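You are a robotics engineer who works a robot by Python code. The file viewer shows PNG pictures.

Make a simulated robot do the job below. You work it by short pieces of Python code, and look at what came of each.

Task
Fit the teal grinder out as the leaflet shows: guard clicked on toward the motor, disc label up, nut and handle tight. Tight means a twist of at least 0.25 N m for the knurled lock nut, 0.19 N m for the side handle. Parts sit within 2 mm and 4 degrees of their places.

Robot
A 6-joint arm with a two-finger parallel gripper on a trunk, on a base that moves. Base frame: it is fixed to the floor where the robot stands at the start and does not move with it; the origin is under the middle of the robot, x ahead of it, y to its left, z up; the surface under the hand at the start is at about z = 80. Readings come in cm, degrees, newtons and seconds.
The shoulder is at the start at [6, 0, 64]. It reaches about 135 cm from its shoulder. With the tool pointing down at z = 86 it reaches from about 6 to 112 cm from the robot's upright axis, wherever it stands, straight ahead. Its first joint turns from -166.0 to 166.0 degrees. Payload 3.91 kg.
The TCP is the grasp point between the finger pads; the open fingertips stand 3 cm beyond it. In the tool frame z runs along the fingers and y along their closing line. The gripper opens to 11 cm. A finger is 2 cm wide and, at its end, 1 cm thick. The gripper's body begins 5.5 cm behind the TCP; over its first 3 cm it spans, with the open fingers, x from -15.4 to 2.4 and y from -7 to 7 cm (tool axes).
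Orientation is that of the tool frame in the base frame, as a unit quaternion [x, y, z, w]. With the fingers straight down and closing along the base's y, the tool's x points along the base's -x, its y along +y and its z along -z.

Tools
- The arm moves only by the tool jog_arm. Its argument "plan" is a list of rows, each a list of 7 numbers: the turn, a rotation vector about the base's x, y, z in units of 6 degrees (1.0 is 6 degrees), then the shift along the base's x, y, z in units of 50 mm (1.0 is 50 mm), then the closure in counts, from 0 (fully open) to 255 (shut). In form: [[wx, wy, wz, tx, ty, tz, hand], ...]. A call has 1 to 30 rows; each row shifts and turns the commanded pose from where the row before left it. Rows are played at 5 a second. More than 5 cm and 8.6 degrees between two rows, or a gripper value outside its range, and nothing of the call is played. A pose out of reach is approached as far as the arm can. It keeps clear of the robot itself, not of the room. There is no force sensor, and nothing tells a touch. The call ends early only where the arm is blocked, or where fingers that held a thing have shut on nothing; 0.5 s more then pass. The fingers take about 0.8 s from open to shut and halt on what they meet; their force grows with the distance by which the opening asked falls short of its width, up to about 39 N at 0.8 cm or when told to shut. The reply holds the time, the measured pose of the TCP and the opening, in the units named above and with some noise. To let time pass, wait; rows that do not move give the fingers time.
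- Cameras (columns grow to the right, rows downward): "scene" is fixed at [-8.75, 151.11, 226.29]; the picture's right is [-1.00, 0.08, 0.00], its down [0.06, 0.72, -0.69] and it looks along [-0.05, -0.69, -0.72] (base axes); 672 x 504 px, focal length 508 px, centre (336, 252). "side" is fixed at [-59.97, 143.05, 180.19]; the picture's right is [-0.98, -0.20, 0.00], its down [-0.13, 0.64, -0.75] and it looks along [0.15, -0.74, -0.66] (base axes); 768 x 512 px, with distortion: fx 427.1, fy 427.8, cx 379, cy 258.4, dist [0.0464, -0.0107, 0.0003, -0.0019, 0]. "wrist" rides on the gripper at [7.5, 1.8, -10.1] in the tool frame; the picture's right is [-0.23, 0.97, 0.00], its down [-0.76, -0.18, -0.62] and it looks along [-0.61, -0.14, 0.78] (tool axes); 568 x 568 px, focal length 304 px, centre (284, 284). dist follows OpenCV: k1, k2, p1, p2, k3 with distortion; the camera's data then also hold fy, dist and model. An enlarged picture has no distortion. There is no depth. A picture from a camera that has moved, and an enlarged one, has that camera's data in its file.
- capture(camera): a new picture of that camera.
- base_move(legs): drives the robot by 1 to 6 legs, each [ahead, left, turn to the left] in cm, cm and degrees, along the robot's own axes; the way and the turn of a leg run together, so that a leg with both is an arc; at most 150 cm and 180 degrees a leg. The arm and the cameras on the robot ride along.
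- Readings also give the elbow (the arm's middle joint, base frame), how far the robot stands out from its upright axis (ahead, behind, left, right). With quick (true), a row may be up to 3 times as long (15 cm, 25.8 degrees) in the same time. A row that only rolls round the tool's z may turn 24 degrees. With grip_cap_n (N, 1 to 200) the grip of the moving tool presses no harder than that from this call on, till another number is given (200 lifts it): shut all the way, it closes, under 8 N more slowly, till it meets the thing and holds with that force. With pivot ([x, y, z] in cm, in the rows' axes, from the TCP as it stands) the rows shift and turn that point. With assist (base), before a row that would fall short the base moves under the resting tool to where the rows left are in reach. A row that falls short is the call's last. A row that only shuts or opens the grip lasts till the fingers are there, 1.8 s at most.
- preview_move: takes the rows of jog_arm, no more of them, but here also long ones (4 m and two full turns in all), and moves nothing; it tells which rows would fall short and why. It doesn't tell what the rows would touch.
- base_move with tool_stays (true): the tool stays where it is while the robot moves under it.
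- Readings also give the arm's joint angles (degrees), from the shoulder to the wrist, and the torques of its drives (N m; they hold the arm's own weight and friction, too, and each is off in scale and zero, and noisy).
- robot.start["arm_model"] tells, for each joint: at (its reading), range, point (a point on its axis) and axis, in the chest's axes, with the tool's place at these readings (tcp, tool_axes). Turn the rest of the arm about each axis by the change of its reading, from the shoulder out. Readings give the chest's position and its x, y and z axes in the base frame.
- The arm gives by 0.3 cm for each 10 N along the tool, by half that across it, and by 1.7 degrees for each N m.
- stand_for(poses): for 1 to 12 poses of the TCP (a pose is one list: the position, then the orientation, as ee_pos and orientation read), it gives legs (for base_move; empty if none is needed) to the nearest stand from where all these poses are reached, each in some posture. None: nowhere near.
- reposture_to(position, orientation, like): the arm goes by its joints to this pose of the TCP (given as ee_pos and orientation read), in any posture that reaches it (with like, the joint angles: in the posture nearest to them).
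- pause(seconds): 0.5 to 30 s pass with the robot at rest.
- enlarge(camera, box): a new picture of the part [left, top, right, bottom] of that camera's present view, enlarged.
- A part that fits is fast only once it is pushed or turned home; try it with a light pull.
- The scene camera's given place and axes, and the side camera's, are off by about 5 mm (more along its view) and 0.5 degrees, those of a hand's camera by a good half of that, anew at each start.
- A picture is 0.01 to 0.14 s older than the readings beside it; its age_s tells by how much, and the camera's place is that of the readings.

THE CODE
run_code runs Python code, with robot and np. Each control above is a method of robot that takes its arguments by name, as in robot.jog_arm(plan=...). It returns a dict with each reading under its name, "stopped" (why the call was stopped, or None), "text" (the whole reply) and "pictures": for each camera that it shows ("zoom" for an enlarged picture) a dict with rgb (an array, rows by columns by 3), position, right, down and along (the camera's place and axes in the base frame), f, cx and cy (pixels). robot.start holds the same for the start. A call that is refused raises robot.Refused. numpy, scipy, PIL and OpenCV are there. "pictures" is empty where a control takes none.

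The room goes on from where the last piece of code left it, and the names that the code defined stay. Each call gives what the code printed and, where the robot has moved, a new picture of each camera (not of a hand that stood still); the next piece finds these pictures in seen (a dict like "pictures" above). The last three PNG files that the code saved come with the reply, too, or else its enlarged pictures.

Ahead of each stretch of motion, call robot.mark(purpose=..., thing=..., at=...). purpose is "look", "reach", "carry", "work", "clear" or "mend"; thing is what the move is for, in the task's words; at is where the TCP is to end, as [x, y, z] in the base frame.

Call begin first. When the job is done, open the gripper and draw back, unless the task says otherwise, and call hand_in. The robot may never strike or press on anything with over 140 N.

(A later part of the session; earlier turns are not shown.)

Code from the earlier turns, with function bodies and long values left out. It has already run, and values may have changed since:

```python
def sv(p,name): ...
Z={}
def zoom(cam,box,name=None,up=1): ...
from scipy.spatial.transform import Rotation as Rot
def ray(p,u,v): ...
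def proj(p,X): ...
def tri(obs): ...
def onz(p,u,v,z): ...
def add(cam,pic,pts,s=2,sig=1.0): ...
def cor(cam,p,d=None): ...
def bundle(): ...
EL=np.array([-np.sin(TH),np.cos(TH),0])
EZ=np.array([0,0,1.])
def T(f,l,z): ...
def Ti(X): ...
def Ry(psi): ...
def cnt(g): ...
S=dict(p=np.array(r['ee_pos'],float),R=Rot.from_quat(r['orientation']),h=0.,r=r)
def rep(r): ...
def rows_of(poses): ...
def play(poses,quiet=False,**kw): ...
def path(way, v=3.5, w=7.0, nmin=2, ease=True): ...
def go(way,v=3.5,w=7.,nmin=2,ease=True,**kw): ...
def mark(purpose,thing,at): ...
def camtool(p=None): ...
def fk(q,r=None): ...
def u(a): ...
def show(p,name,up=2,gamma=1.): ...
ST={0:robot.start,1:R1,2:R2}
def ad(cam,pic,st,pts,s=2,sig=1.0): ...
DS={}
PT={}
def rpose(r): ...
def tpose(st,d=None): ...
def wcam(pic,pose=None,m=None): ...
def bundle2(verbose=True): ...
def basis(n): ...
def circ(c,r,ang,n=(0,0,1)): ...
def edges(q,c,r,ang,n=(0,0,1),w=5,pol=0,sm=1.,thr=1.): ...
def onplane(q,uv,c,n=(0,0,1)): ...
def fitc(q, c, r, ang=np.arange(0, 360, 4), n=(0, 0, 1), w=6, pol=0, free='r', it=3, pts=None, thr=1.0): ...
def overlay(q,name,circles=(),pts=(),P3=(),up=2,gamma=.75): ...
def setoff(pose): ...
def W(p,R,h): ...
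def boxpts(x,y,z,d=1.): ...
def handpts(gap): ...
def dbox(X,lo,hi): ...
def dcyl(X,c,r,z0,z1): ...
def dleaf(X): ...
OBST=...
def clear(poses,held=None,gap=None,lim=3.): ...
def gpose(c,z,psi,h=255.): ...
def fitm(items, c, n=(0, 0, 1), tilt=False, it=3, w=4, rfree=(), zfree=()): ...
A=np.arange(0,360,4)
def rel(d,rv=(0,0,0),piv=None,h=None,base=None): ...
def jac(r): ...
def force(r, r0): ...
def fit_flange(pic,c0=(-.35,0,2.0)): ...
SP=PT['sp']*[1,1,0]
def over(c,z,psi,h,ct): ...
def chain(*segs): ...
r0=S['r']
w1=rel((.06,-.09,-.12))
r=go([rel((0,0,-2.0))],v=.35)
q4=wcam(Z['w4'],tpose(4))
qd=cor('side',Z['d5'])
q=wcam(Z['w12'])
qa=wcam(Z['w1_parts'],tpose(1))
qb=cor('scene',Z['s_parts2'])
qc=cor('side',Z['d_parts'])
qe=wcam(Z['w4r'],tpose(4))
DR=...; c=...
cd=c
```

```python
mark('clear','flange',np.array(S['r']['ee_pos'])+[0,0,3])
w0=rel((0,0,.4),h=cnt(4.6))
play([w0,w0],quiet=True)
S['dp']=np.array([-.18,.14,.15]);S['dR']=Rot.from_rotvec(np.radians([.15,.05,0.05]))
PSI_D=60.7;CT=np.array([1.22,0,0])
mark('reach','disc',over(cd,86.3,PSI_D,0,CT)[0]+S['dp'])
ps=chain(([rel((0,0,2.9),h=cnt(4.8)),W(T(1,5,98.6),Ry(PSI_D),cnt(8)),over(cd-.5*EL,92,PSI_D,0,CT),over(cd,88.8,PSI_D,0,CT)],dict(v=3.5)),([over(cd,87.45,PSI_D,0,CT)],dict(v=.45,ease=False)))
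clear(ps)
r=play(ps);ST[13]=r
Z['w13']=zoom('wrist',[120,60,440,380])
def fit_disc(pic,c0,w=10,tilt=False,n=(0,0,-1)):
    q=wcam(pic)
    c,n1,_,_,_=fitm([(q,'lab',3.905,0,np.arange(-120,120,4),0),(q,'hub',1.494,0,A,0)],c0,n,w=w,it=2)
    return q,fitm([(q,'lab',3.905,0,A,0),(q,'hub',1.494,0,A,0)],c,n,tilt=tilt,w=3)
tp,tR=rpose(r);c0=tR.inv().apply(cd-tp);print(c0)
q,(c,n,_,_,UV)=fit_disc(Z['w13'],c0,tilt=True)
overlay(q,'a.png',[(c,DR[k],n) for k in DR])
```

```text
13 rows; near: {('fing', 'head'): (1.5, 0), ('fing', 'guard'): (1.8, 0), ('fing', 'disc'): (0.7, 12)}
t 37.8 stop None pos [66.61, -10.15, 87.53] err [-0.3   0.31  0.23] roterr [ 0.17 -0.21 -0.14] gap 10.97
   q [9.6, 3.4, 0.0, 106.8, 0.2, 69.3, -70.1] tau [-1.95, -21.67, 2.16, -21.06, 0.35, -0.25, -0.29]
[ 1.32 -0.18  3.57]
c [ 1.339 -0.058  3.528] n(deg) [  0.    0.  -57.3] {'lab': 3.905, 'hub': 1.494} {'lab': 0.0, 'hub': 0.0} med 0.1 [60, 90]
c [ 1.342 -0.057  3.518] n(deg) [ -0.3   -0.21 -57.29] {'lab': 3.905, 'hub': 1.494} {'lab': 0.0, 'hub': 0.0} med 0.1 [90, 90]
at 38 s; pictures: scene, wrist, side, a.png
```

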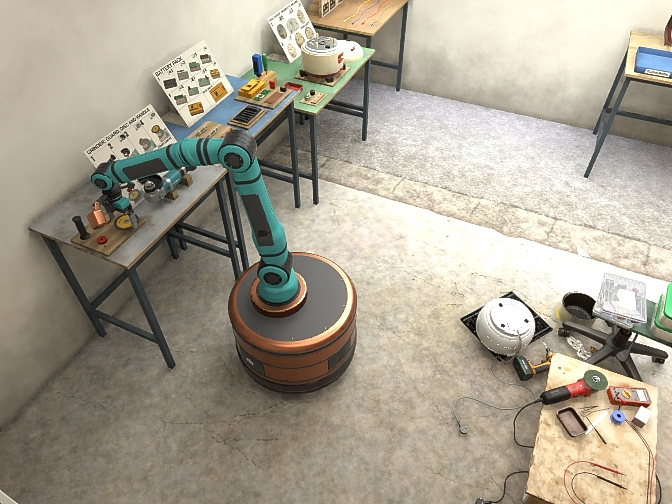

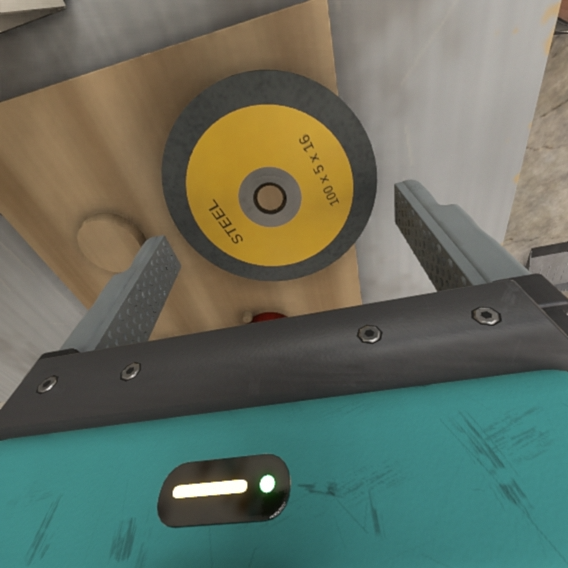

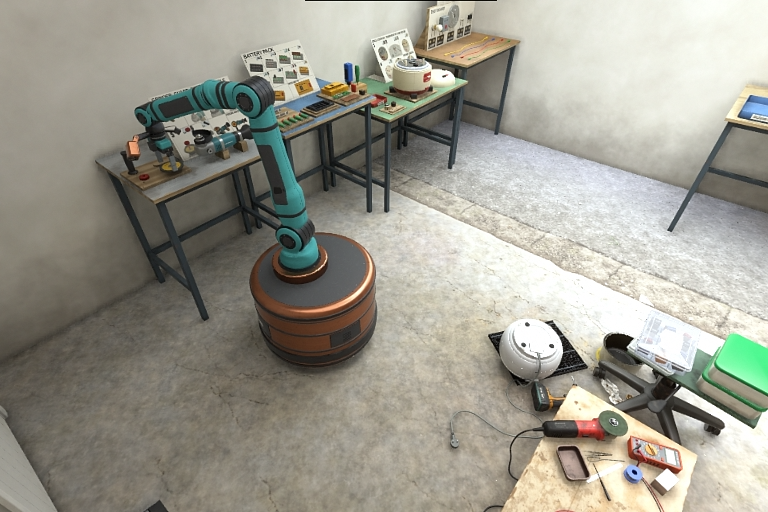

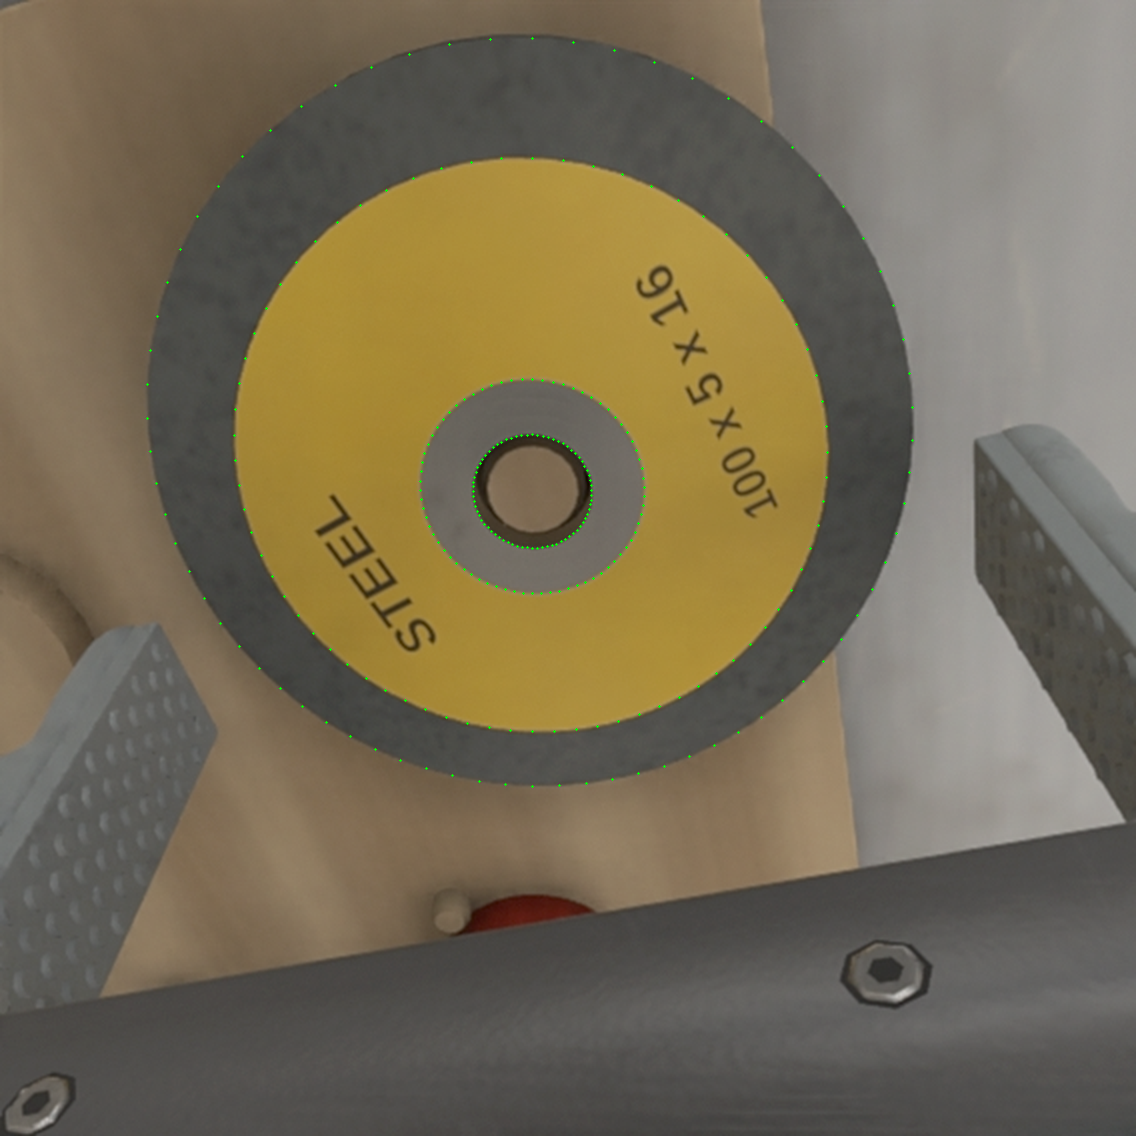

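```python
d=tR.apply([.11,-.06,0]);w1=rel(d+[0,0,-.4]);w2=rel((0,0,-.87),base=w1)
ps=path([w1,w2],v=.35,ease=False)
r=play(ps);Z['w14']=zoom('wrist',[120,60,440,380]);q,(c,n,_,_,UV)=fit_disc(Z['w14'],[1.22,0,2.25],tilt=True)
if 1.13<c[0]<1.36 and abs(c[1])<.2 and c[2]<2.45:
    r=play([rel((0,0,0),h=255)],grip_cap_n=20);ST[14]=r
    Z['w14']=zoom('wrist',[120,60,440,380]);q,(c,n,_,_,UV)=fit_disc(Z['w14'],c,tilt=True)
overlay(q,'a.png',[(c,DR[k],n) for k in DR]);cdt=c
Z['d14']=zoom('side',[150,150,195,180]);show(Z['d14'],'b.png',1.5,.8)
```

```text
t 39.0 stop None pos [66.72, -10.3, 86.34] err [-0.18  0.29  0.31] roterr [ 0.22 -0.3  -0.14] gap 10.97
   q [9.7, 3.8, 0.0, 107.7, 0.2, 68.0, -70.3] tau [-0.82, -19.89, 1.84, -20.62, 0.31, -0.26, -0.16]
c [1.216 0.087 2.333] n(deg) [  0.    0.  -57.3] {'lab': 3.905, 'hub': 1.494} {'lab': 0.0, 'hub': 0.0} med 0.1 [60, 90]
c [1.22  0.087 2.322] n(deg) [ -0.35  -0.27 -57.29] {'lab': 3.905, 'hub': 1.494} {'lab': 0.0, 'hub': 0.0} med 0.1 [90, 90]
t 40.2 stop None pos [66.8, -10.46, 86.38] err [-0.1   0.13  0.35] roterr [ 0.21 -0.05 -0.14] gap 9.76
   q [9.8, 3.9, 0.0, 107.6, 0.3, 68.2, -70.3] tau [-0.75, -22.39, 2.91, -22.78, 0.33, -1.0, -0.18]
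c [ 1.201 -0.046  2.273] n(deg) [  0.    0.  -57.3] {'lab': 3.905, 'hub': 1.494} {'lab': 0.0, 'hub': 0.0} med 0.1 [60, 90]
c [ 1.203 -0.045  2.267] n(deg) [ -0.31  -0.08 -57.29] {'lab': 3.905, 'hub': 1.494} {'lab': 0.0, 'hub': 0.0} med 0.1 [90, 90]
at 40 s; pictures: scene, wrist, side, a.png, b.png
```

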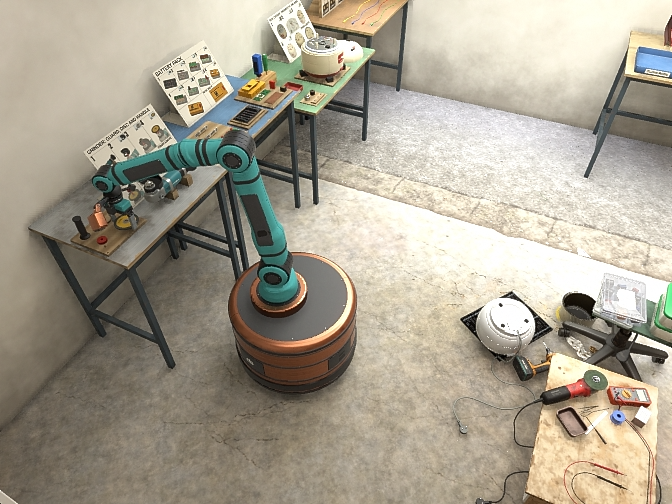

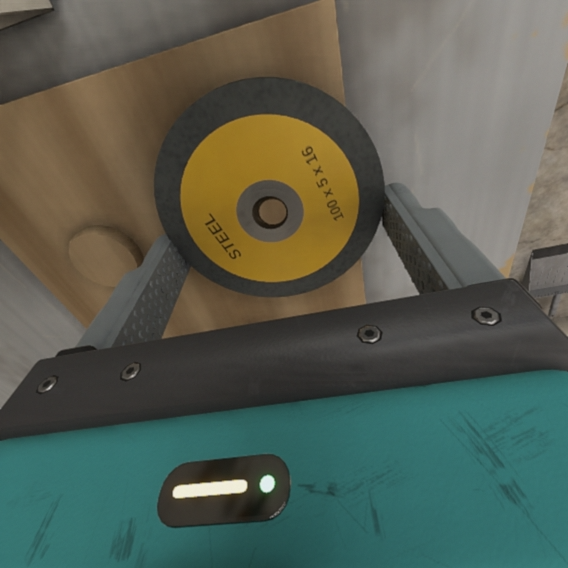

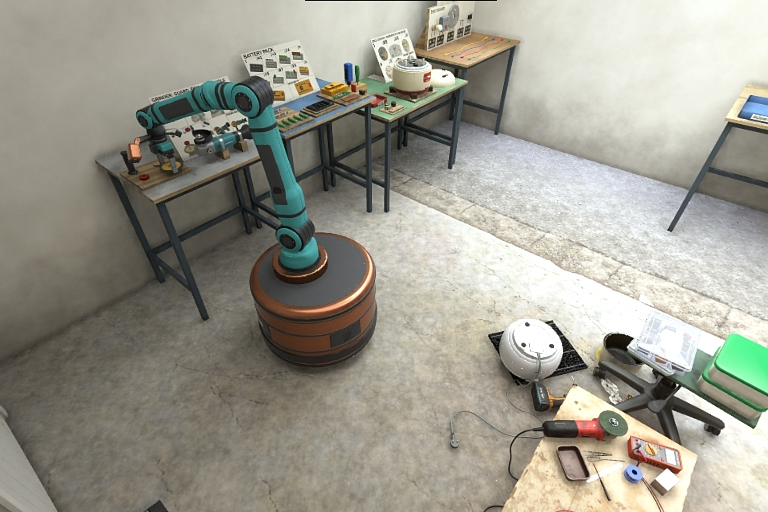

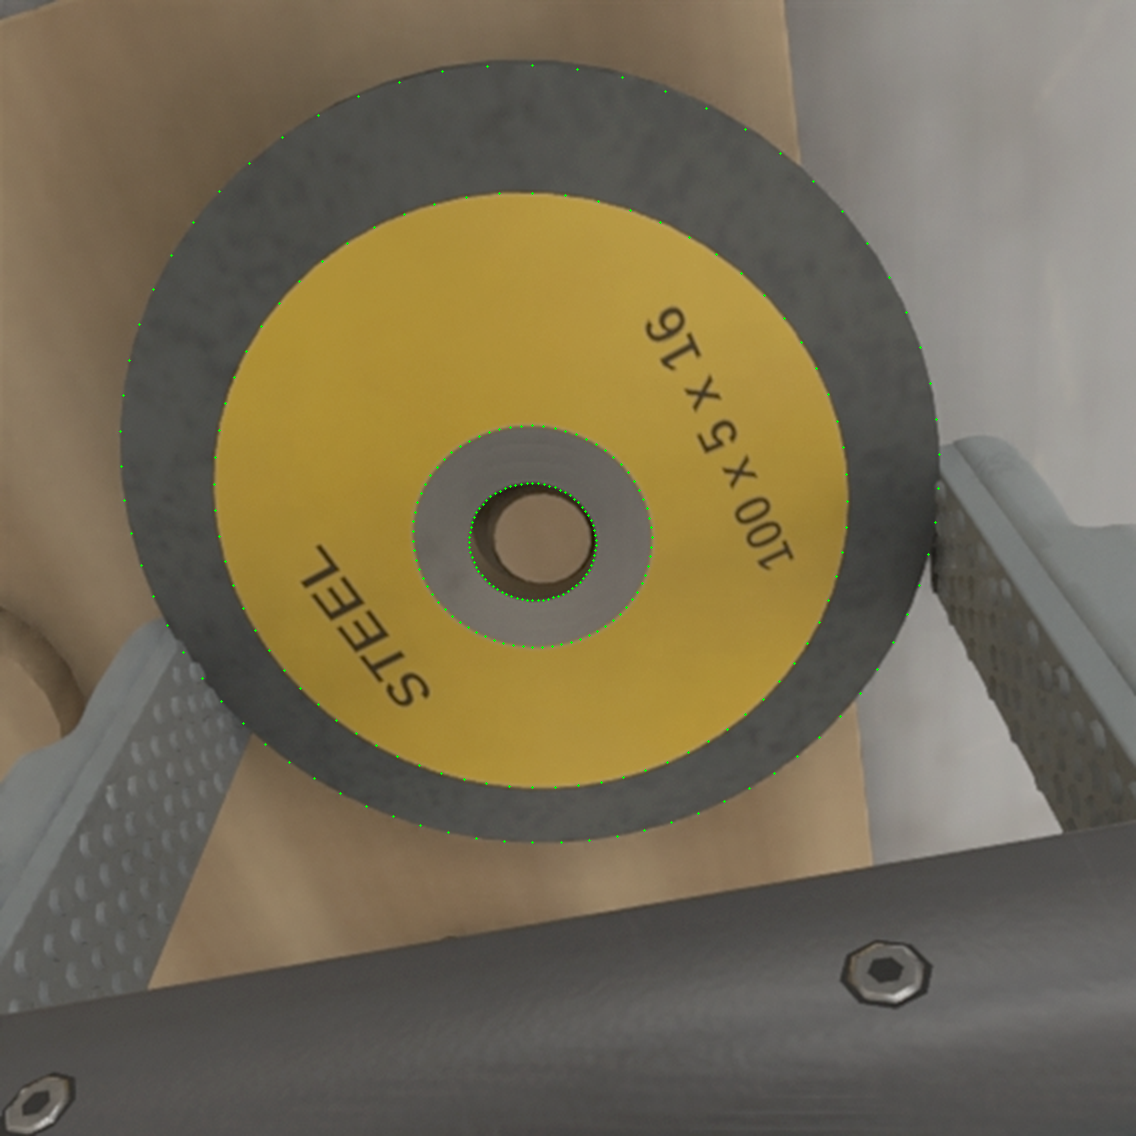

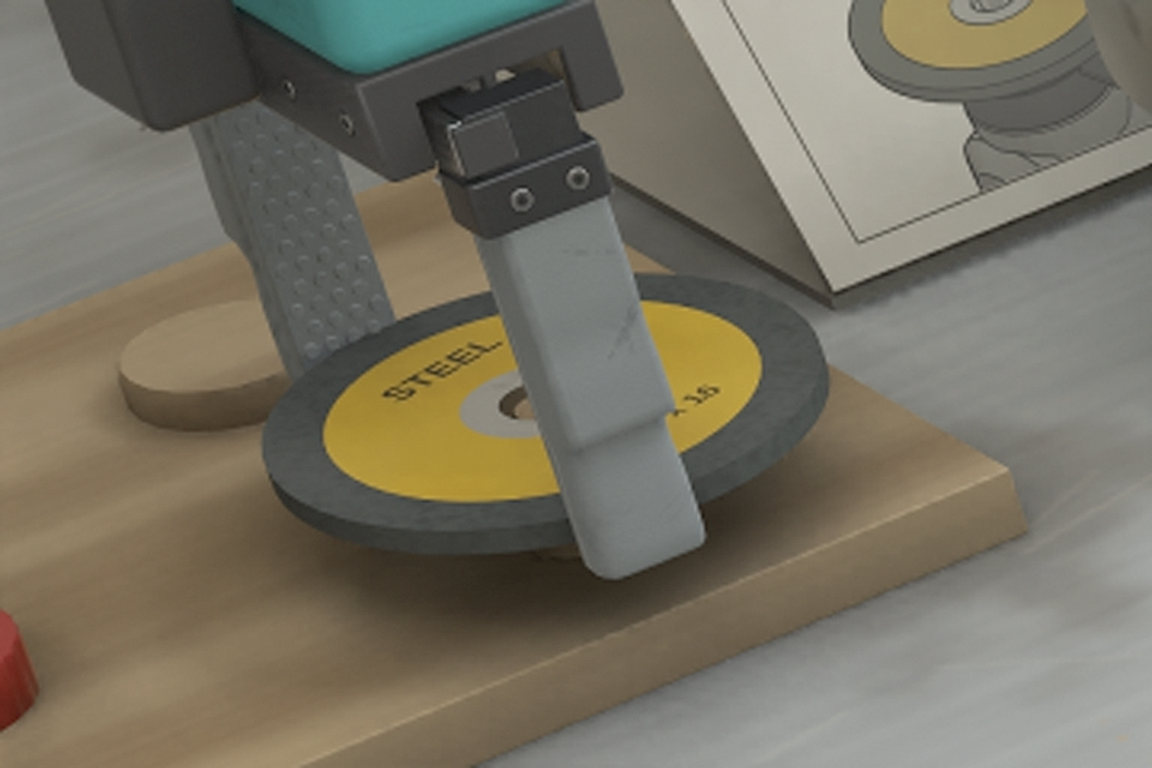

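```python
OBST.pop('disc')
S['dp']=np.array([-.12,.1,.22]);S['dR']=Rot.from_rotvec(np.radians([.25,.05,0.1]))
mark('carry','disc',over(SP,96.1,PSI_D,255,cdt)[0]+S['dp'])
r=go([rel((0,0,2))],v=.7)
p=zoom('wrist',[120,60,440,380]);q,(c,n,_,_,UV)=fit_disc(p,cdt,tilt=True)
if np.linalg.norm(c-cdt)<.15 and abs(n[2])>np.cos(np.radians(2.5)):
    cdt=c
    ps=chain(([over(T(2.3,13.5,0),96,PSI_D,255,cdt),over(T(1.3,6,0),99.6,PSI_D,255,cdt),over(SP,99.2,PSI_D,255,cdt)],dict(v=2.8)),([over(SP,97.75,PSI_D,255,cdt)],dict(v=.35,ease=False)))
    clear(ps,circ(cdt+[0,0,.5],5,A),9.8)
    r=play(ps);ST[15]=r
    Z['w15']=zoom('wrist',[110,45,440,375]);q,(c,n,_,_,UV)=fit_disc(Z['w15'],cdt,tilt=True)
    overlay(q,'a.png',[(c,DR[k],n) for k in DR])
    Z['d15']=zoom('side',[180,112,234,148]);show(Z['d15'],'b.png',1.5,.7)
    Z['s15']=zoom('scene',[115,150,179,198]);show(Z['s15'],'c.png',1.5,.7)
```

```text
t 41.6 stop None pos [66.61, -10.28, 88.16] err [-0.29  0.31  0.13] roterr [ 0.27 -0.15 -0.14] gap 9.76
   q [9.8, 3.3, 0.0, 106.2, 0.3, 70.1, -70.3] tau [-0.51, -23.35, 1.91, -21.29, 0.29, -0.27, -0.19]
c [ 1.201 -0.047  2.273] n(deg) [  0.    0.  -57.3] {'lab': 3.905, 'hub': 1.494} {'lab': 0.0, 'hub': 0.0} med 0.1 [60, 90]
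c [ 1.203 -0.046  2.266] n(deg) [ -0.32  -0.06 -57.29] {'lab': 3.905, 'hub': 1.494} {'lab': 0.0, 'hub': 0.0} med 0.1 [90, 90]
16 rows; near: {('held', 'head'): (2.3, 7), ('held', 'guard'): (0.9, 15), ('fing', 'guard'): (0.6, 15)}
t 45.3 stop None pos [57.32, -22.86, 97.72] err [-0.17  0.13  0.19] roterr [ 0.05 -0.07  0.07] gap 9.76
   q [23.9, -3.4, 0.0, 103.5, -0.1, 79.6, -84.5] tau [-1.62, -16.78, 2.56, -21.6, 0.42, -0.3, -0.18]
c [ 1.202 -0.047  2.275] n(deg) [  0.    0.  -57.3] {'lab': 3.905, 'hub': 1.494} {'lab': 0.0, 'hub': 0.0} med 0.1 [60, 90]
c [ 1.204 -0.046  2.268] n(deg) [ -0.3   -0.05 -57.29] {'lab': 3.905, 'hub': 1.494} {'lab': 0.0, 'hub': 0.0} med 0.1 [90, 90]
at 45 s; pictures: scene, wrist, side, a.png, b.png, c.png
```

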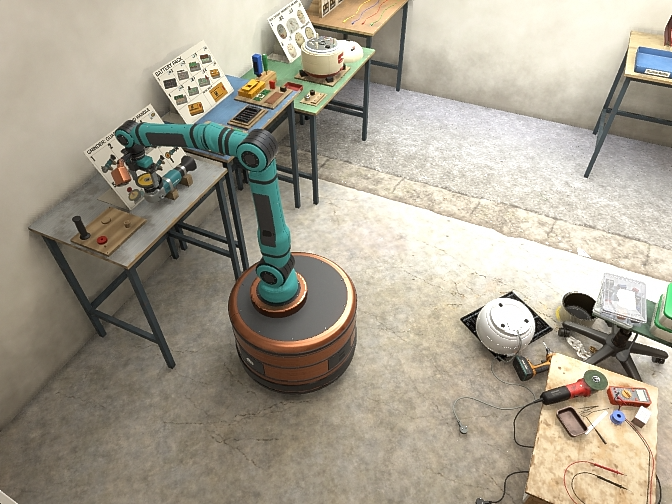

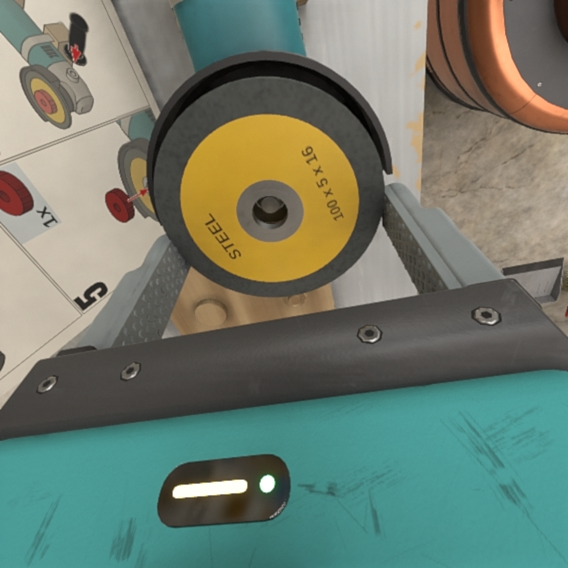

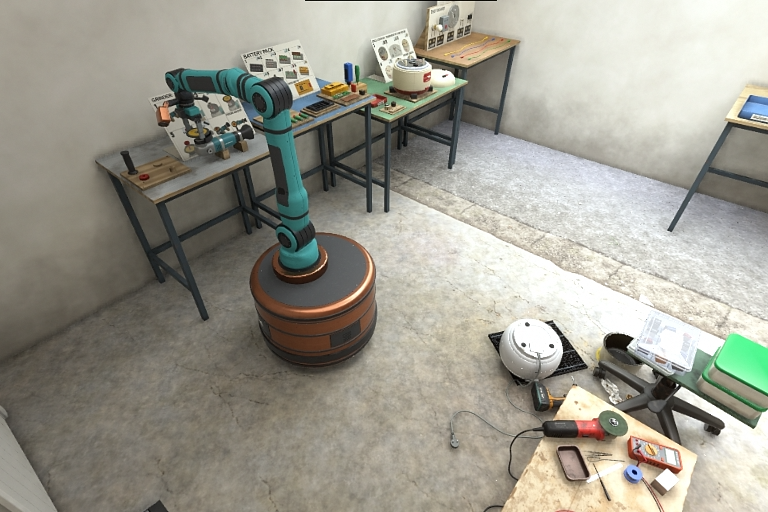

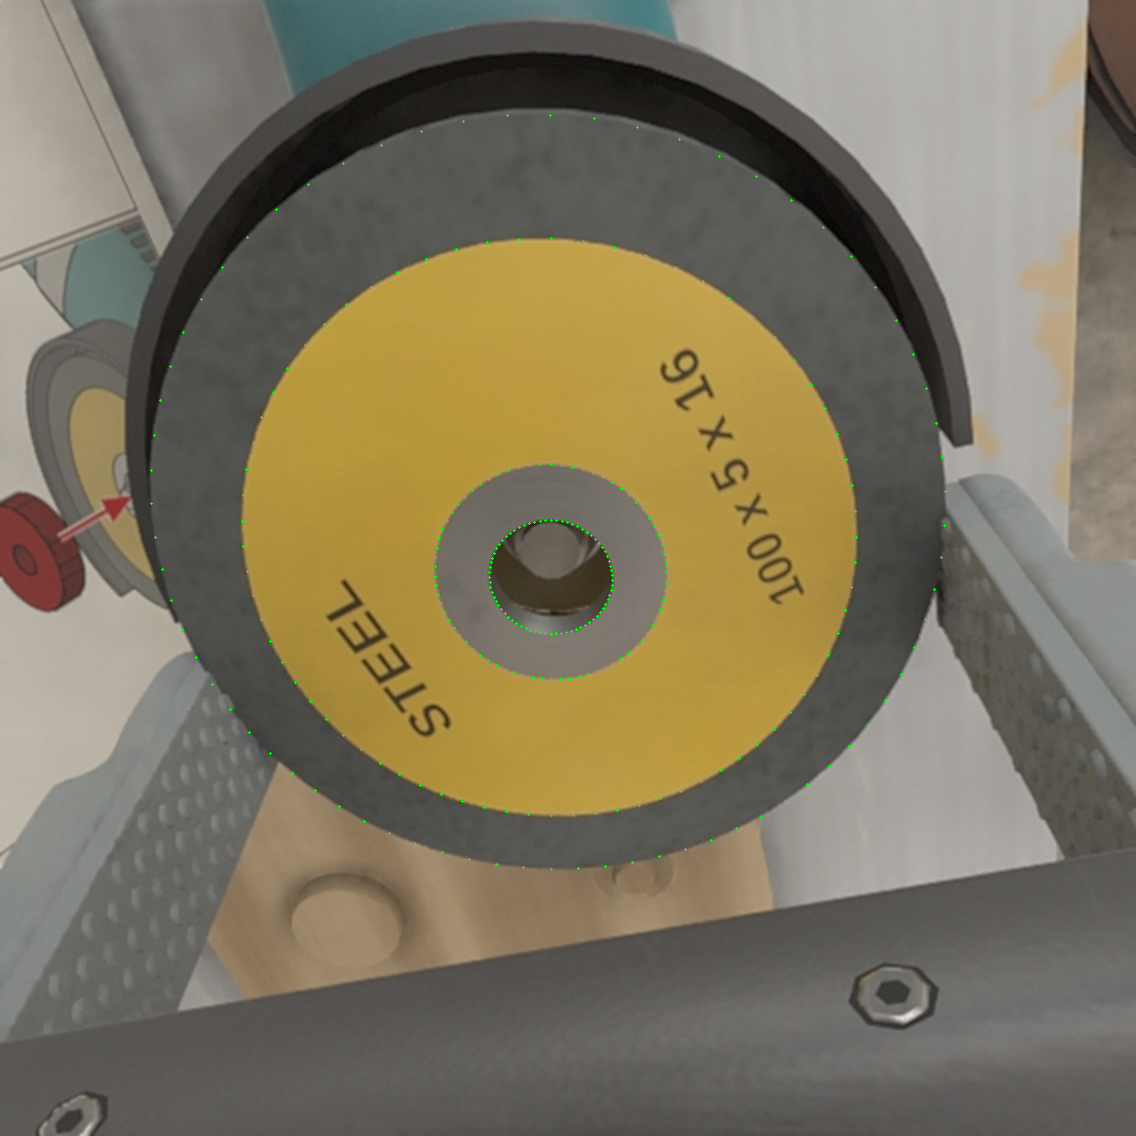

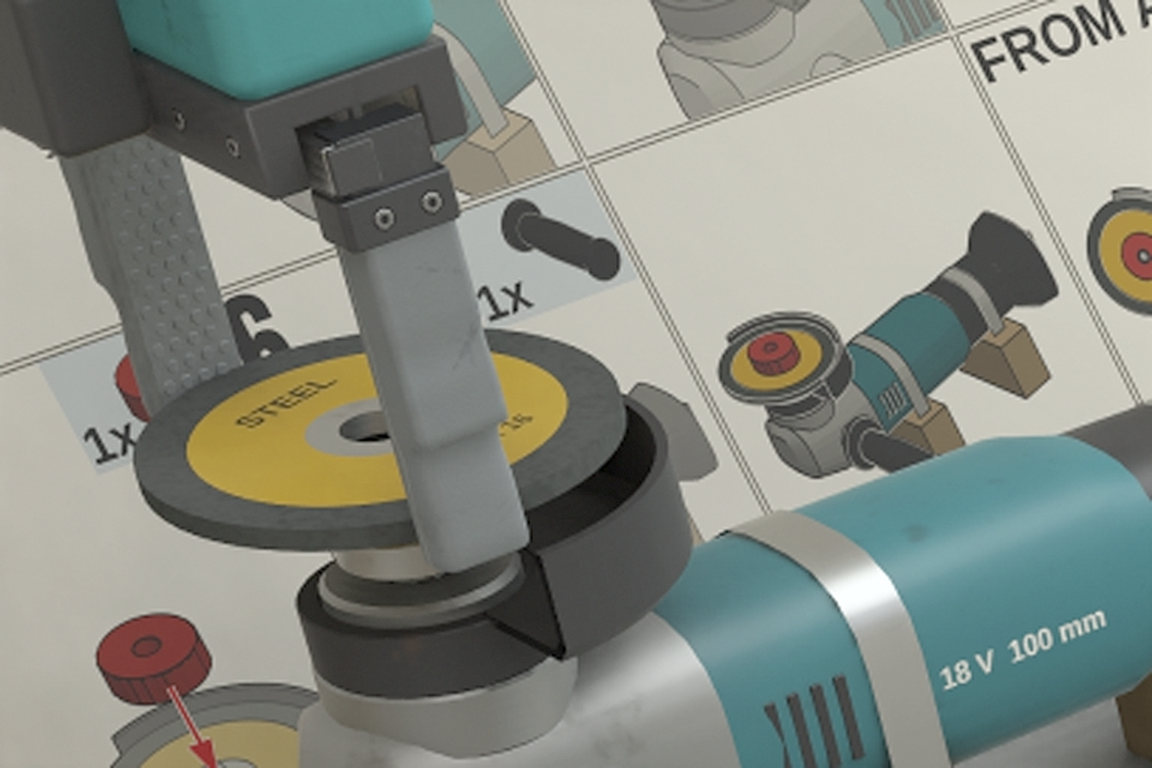

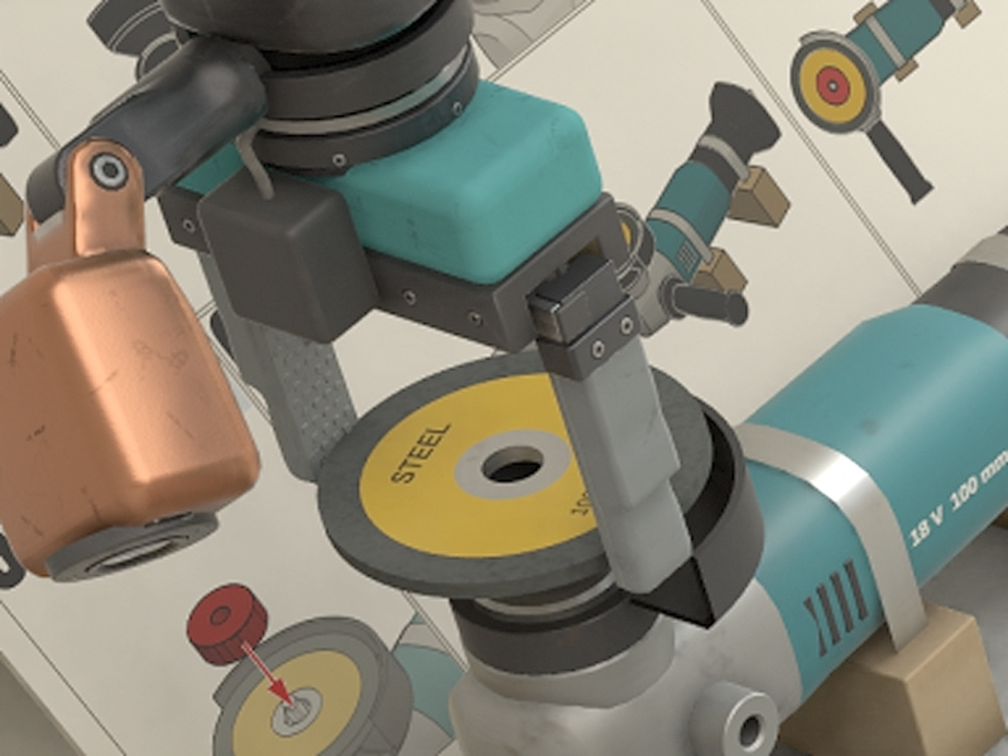

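```python
cdt=c
Z['w15c']=zoom('wrist',[240,180,300,240])
ad('wrist',Z['w15'],15,dict(sp=(551,550),G_near=(963,445),j56=(137,211),dc15=(551.5,577)))
ad('scene',Z['s15'],15,dict(T_cu=(107,170),T_a=(458,108),dc15=(512.5,464)),s=1.5)
bundle2();tp,tR=tpose(15);nt=tR.inv().apply(EZ)
print('tip in tool',tR.inv().apply(PT['sp']-tp),'guard ends',tR.inv().apply(PT['G_near']-tp),tR.inv().apply(PT['G_far']-tp),'disc',cdt,nt*57.3)
qs=cor('scene',Z['s15']);qd=cor('side',Z['d15']);qw=wcam(Z['w15'],tpose(15))
c,n,_,_,UV=fitm([(qs,'lab',3.905,0,np.arange(-70,130,4),0),(qd,'lab',3.905,0,np.arange(-40,110,4),0),(qw,'lab',3.905,0,A,0)],tp+tR.apply(cdt),tilt=True,w=4);print('move',PT['sp']-c)
q=wcam(Z['w15c']);ct,rr,uv,e=fitc(q,tR.inv().apply(PT['sp']-tp),.4,np.arange(60,300,5),nt,w=4,pol=-1);print(ct,rr)
overlay(q,'a.png',[(ct,rr,nt),(cdt,.794)],uv,up=1.5,gamma=.6)
```

```text
rms 0.6909269648138884 [('scene', 'sp', 0, 2.9), ('scene', 'f3', 0, 1.8), ('side', 'sp', 4, 1.7), ('side', 'bNt', 0, 1.7), ('wrist', 'f3', 4, 1.7), ('wrist', 'lBL', 1, 1.6)]
{'scene': array([ 0.19,  0.08,  0.68,  0.43, -0.18, -0.13]), 'side': array([ 0.03, -0.16, -0.02,  0.38,  0.18, -0.07]), 'mount': array([-0.61,  0.13, -0.19,  0.01, -0.12,  0.19]), 'fin': array([0.95, 0.08, 3.  ])}
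{0: array([ 0.  ,  0.04,  0.03,  0.06, -0.1 , -0.07]), 1: array([-0.01,  0.01, -0.01,  0.01,  0.1 , -0.05]), 2: array([-0.01, -0.05, -0.08,  0.01, -0.04, -0.09]), 4: array([ 0.08,  0.01,  0.04, -0.12,  0.07,  0.1 ]), 8: array([-0.05,  0.06, -0.06,  0.02, -0.03,  0.04]), 10: array([-0.02, -0.08,  0.07, -0.01,  0.07, -0.05]), 12: array([-0.01, -0.09,  0.06,  0.01,  0.09, -0.04]), 15: array([ 0.02,  0.01,  0.01,  0.02,  0.07, -0.03])}
sd mount [0.03 0.02 0.06 0.06 0.1  0.07]
tip in tool [ 1.21 -0.07  3.19] guard ends [1.21 5.5  3.56] [ 1.28 -5.65  3.55] disc [ 1.2  -0.05  2.27] [  0.13  -0.13 -57.3 ]
c [ 56.8   -23.919  95.42 ] n(deg) [ 0.03  0.25 57.3 ] {'lab': 3.905} {'lab': 0.0} med 0.27 [50, 38, 90]
move [ 0.02 -0.03 -0.88]
[ 1.19 -0.09  3.19] 0.4014276257937494
at 45 s; pictures: a.png
```

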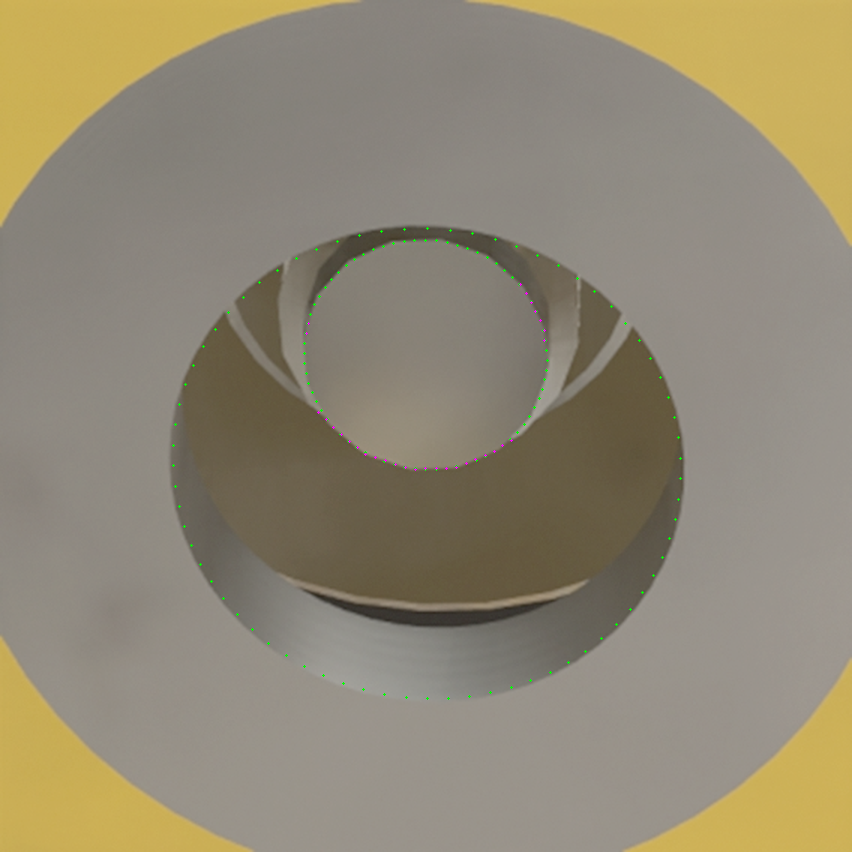

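```python
r0=S['r']
r=go([rel((.02,-.02,-1.05))],v=.25,ease=False);force(r,r0);ST[16]=r;DS[16]=DS[15]
tp,tR=tpose(16);nt=tR.inv().apply(EZ);ct0=tR.inv().apply(PT['sp']-tp)
Z['w16']=zoom('wrist',[110,45,440,375]);q,(cdt,n,_,_,UV)=fit_disc(Z['w16'],cdt,tilt=True);show(Z['w16'],'b.png',1.5,.75)
Z['w16c']=zoom('wrist',[240,180,300,240]);q=wcam(Z['w16c']);ct,rr,uv,e=fitc(q,ct0,.4,A,nt,w=20,pol=-1);print(ct0,ct,rr,e)
overlay(q,'a.png',[(ct,rr,nt),(cdt,.794)],uv,up=1.5,gamma=.6)
```

```text
t 46.6 stop None pos [57.34, -22.78, 96.77] err [-0.17  0.23  0.29] roterr [ 0.05 -0.07  0.07] gap 9.76
   q [23.9, -3.3, 0.0, 104.5, -0.1, 78.5, -84.4] tau [-1.49, -17.31, 1.95, -21.97, 0.38, -0.28, -0.18]
   dtau [ 0.13 -0.53 -0.37 -0.04  0.02  0.  ] F [-0.32 -0.11  0.8 ] F(f,l,z) [-0.23 -0.25  0.8 ]
c [ 1.202 -0.047  2.275] n(deg) [  0.    0.  -57.3] {'lab': 3.905, 'hub': 1.494} {'lab': 0.0, 'hub': 0.0} med 0.1 [60, 90]
c [ 1.204 -0.046  2.269] n(deg) [ -0.29  -0.04 -57.3 ] {'lab': 3.905, 'hub': 1.494} {'lab': 0.0, 'hub': 0.0} med 0.1 [90, 90]
[ 1.29 -0.1   2.24] [ 1.19 -0.1   2.24] 0.4042867790804365 0.002299530357806334
at 47 s; pictures: scene, wrist, side, b.png, a.png
```

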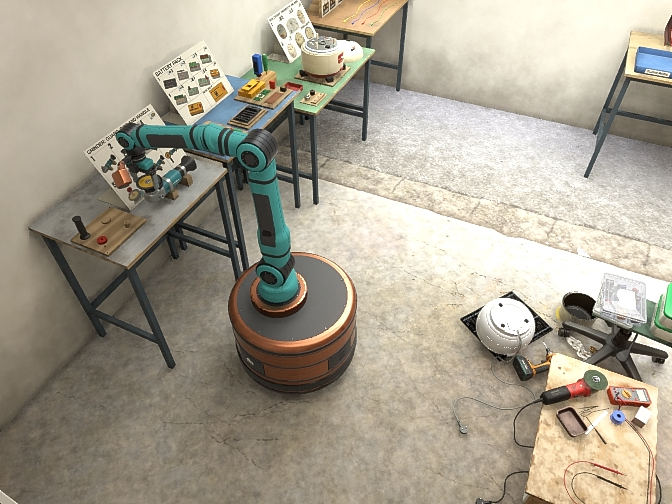

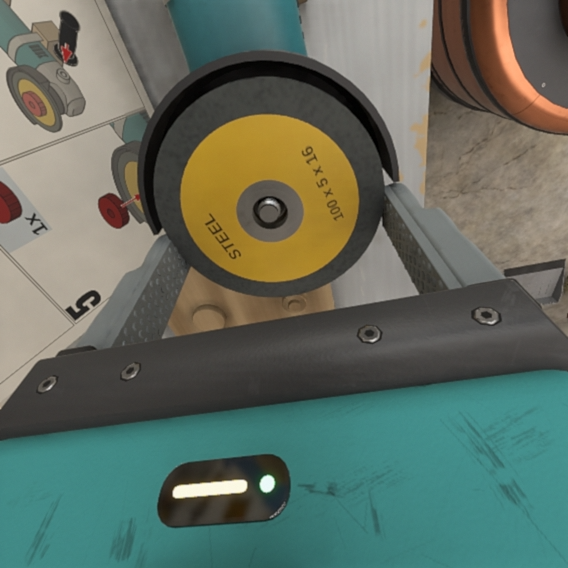

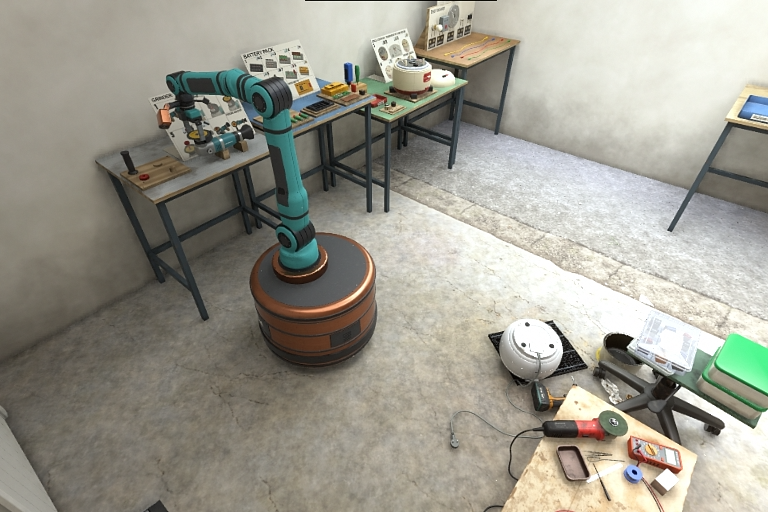

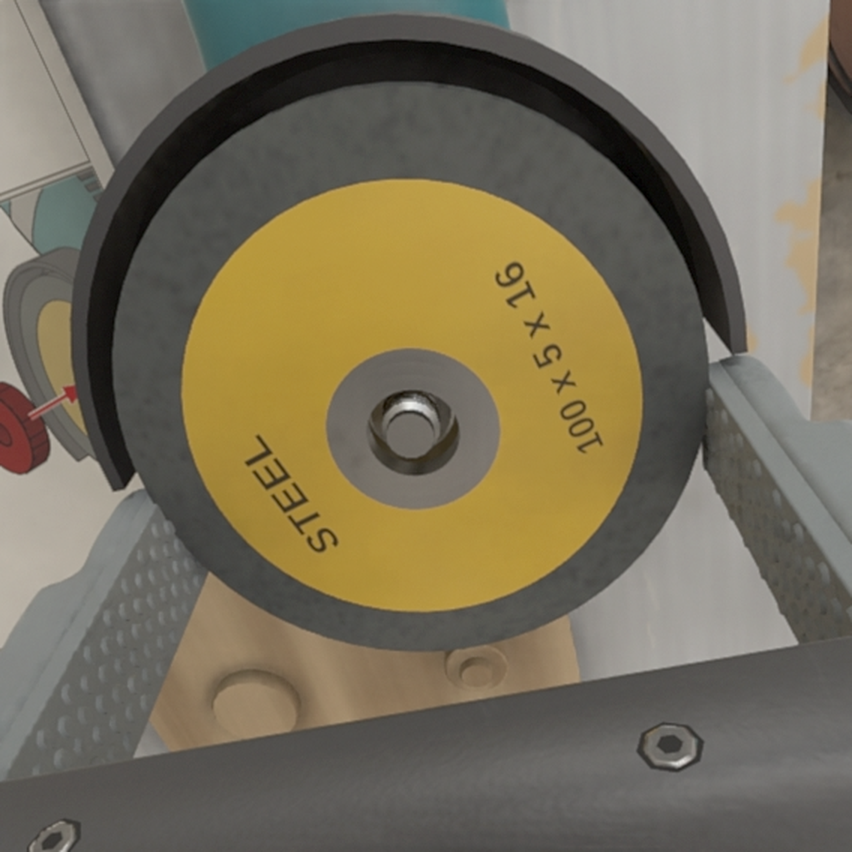

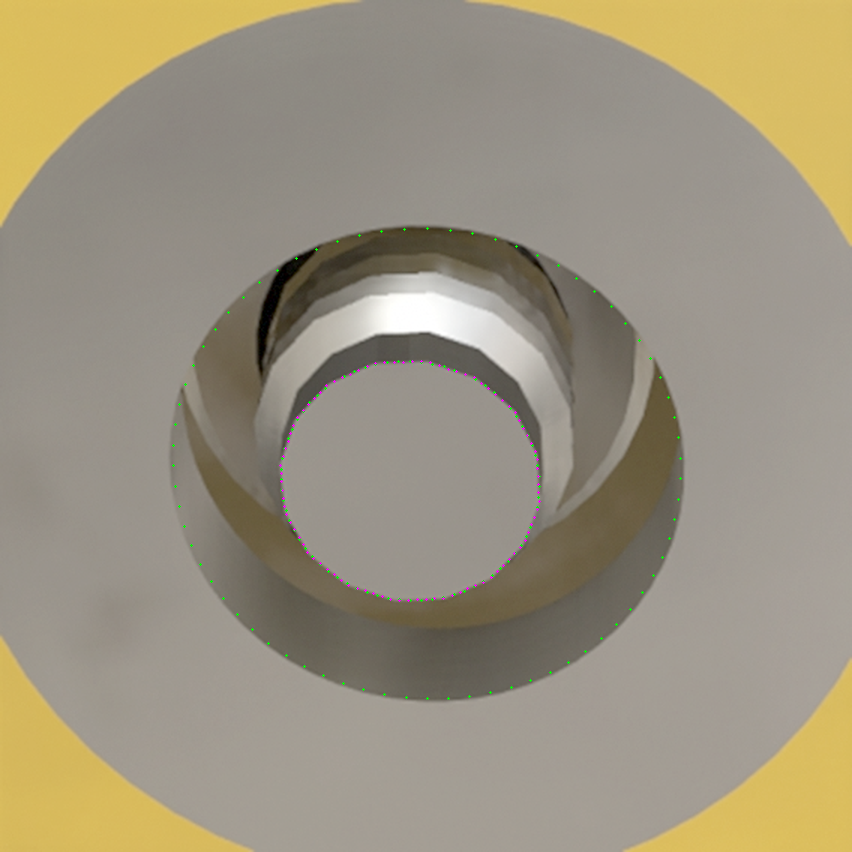

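```python
w1=rel((.035,-.04,-.15));r=go([w1,rel((0,0,-.7),base=w1)],v=.17,ease=False);force(r,r0);ST[17]=r;DS[17]=DS[15]
tp,tR=tpose(17);nt=tR.inv().apply(EZ);ct0=tR.inv().apply(PT['sp']-tp)
Z['w17']=zoom('wrist',[110,45,440,375]);q,(cdt,n,_,_,UV)=fit_disc(Z['w17'],cdt,tilt=True)
Z['w17c']=zoom('wrist',[240,180,300,240]);q=wcam(Z['w17c']);ct,rr,uv,e=fitc(q,ct0,.4,A,nt,w=20,pol=-1);print(ct0,ct,rr,e)
overlay(q,'a.png',[(ct,rr,nt),(cdt,.794)],uv,up=1.5,gamma=.6)
Z['d17']=zoom('side',[180,112,234,148]);show(Z['d17'],'b.png',1.5,.7)
Z['s17']=zoom('scene',[115,150,179,198]);qs=cor('scene',Z['s17']);qd=cor('side',Z['d17'])
def zonaxis(q,z0,rad,ang,w=6):
    c,rr,uv,e=fitc(q,SP+z0*EZ,rad,ang,w=w);o=q['position'];d=c-o;t=((SP-o)[:2]@d[:2])/(d[:2]@d[:2]);X=o+t*d;return X,rr,e
print(zonaxis(qs,93.85,3.905,np.arange(-70,130,4)),zonaxis(qd,93.85,3.905,np.arange(-40,110,4)))
```

```text
t 48.2 stop None pos [57.31, -22.82, 96.11] err [-0.23  0.23  0.48] roterr [-0.15 -0.18 -0.09] gap 9.76
   q [23.9, -3.2, 0.0, 104.9, -0.2, 77.8, -84.4] tau [-1.92, -14.9, 3.18, -17.65, 0.37, 0.43, -0.2]
   dtau [-0.3   1.88  3.95 -0.05  0.73 -0.02] F [-3.08  1.95 -5.44] F(f,l,z) [-3.64  0.21 -5.44]
c [ 1.203 -0.048  2.271] n(deg) [  0.    0.  -57.3] {'lab': 3.905, 'hub': 1.494} {'lab': 0.0, 'hub': 0.0} med 0.1 [60, 90]
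c [ 1.205 -0.047  2.266] n(deg) [ -0.19  -0.05 -57.3 ] {'lab': 3.905, 'hub': 1.494} {'lab': 0.0, 'hub': 0.0} med 0.1 [90, 90]
[ 1.24 -0.1   1.58] [ 1.21 -0.02  1.58] 0.40034305905358575 0.0021845148802560888
(array([ 56.82, -23.96,  93.87]), np.float64(3.93892258988525), 0.005943642946270256) (array([ 56.77, -23.99,  93.87]), np.float64(3.9962368164651223), 0.005274286585925214)
at 48 s; pictures: scene, wrist, side, a.png, b.png
```

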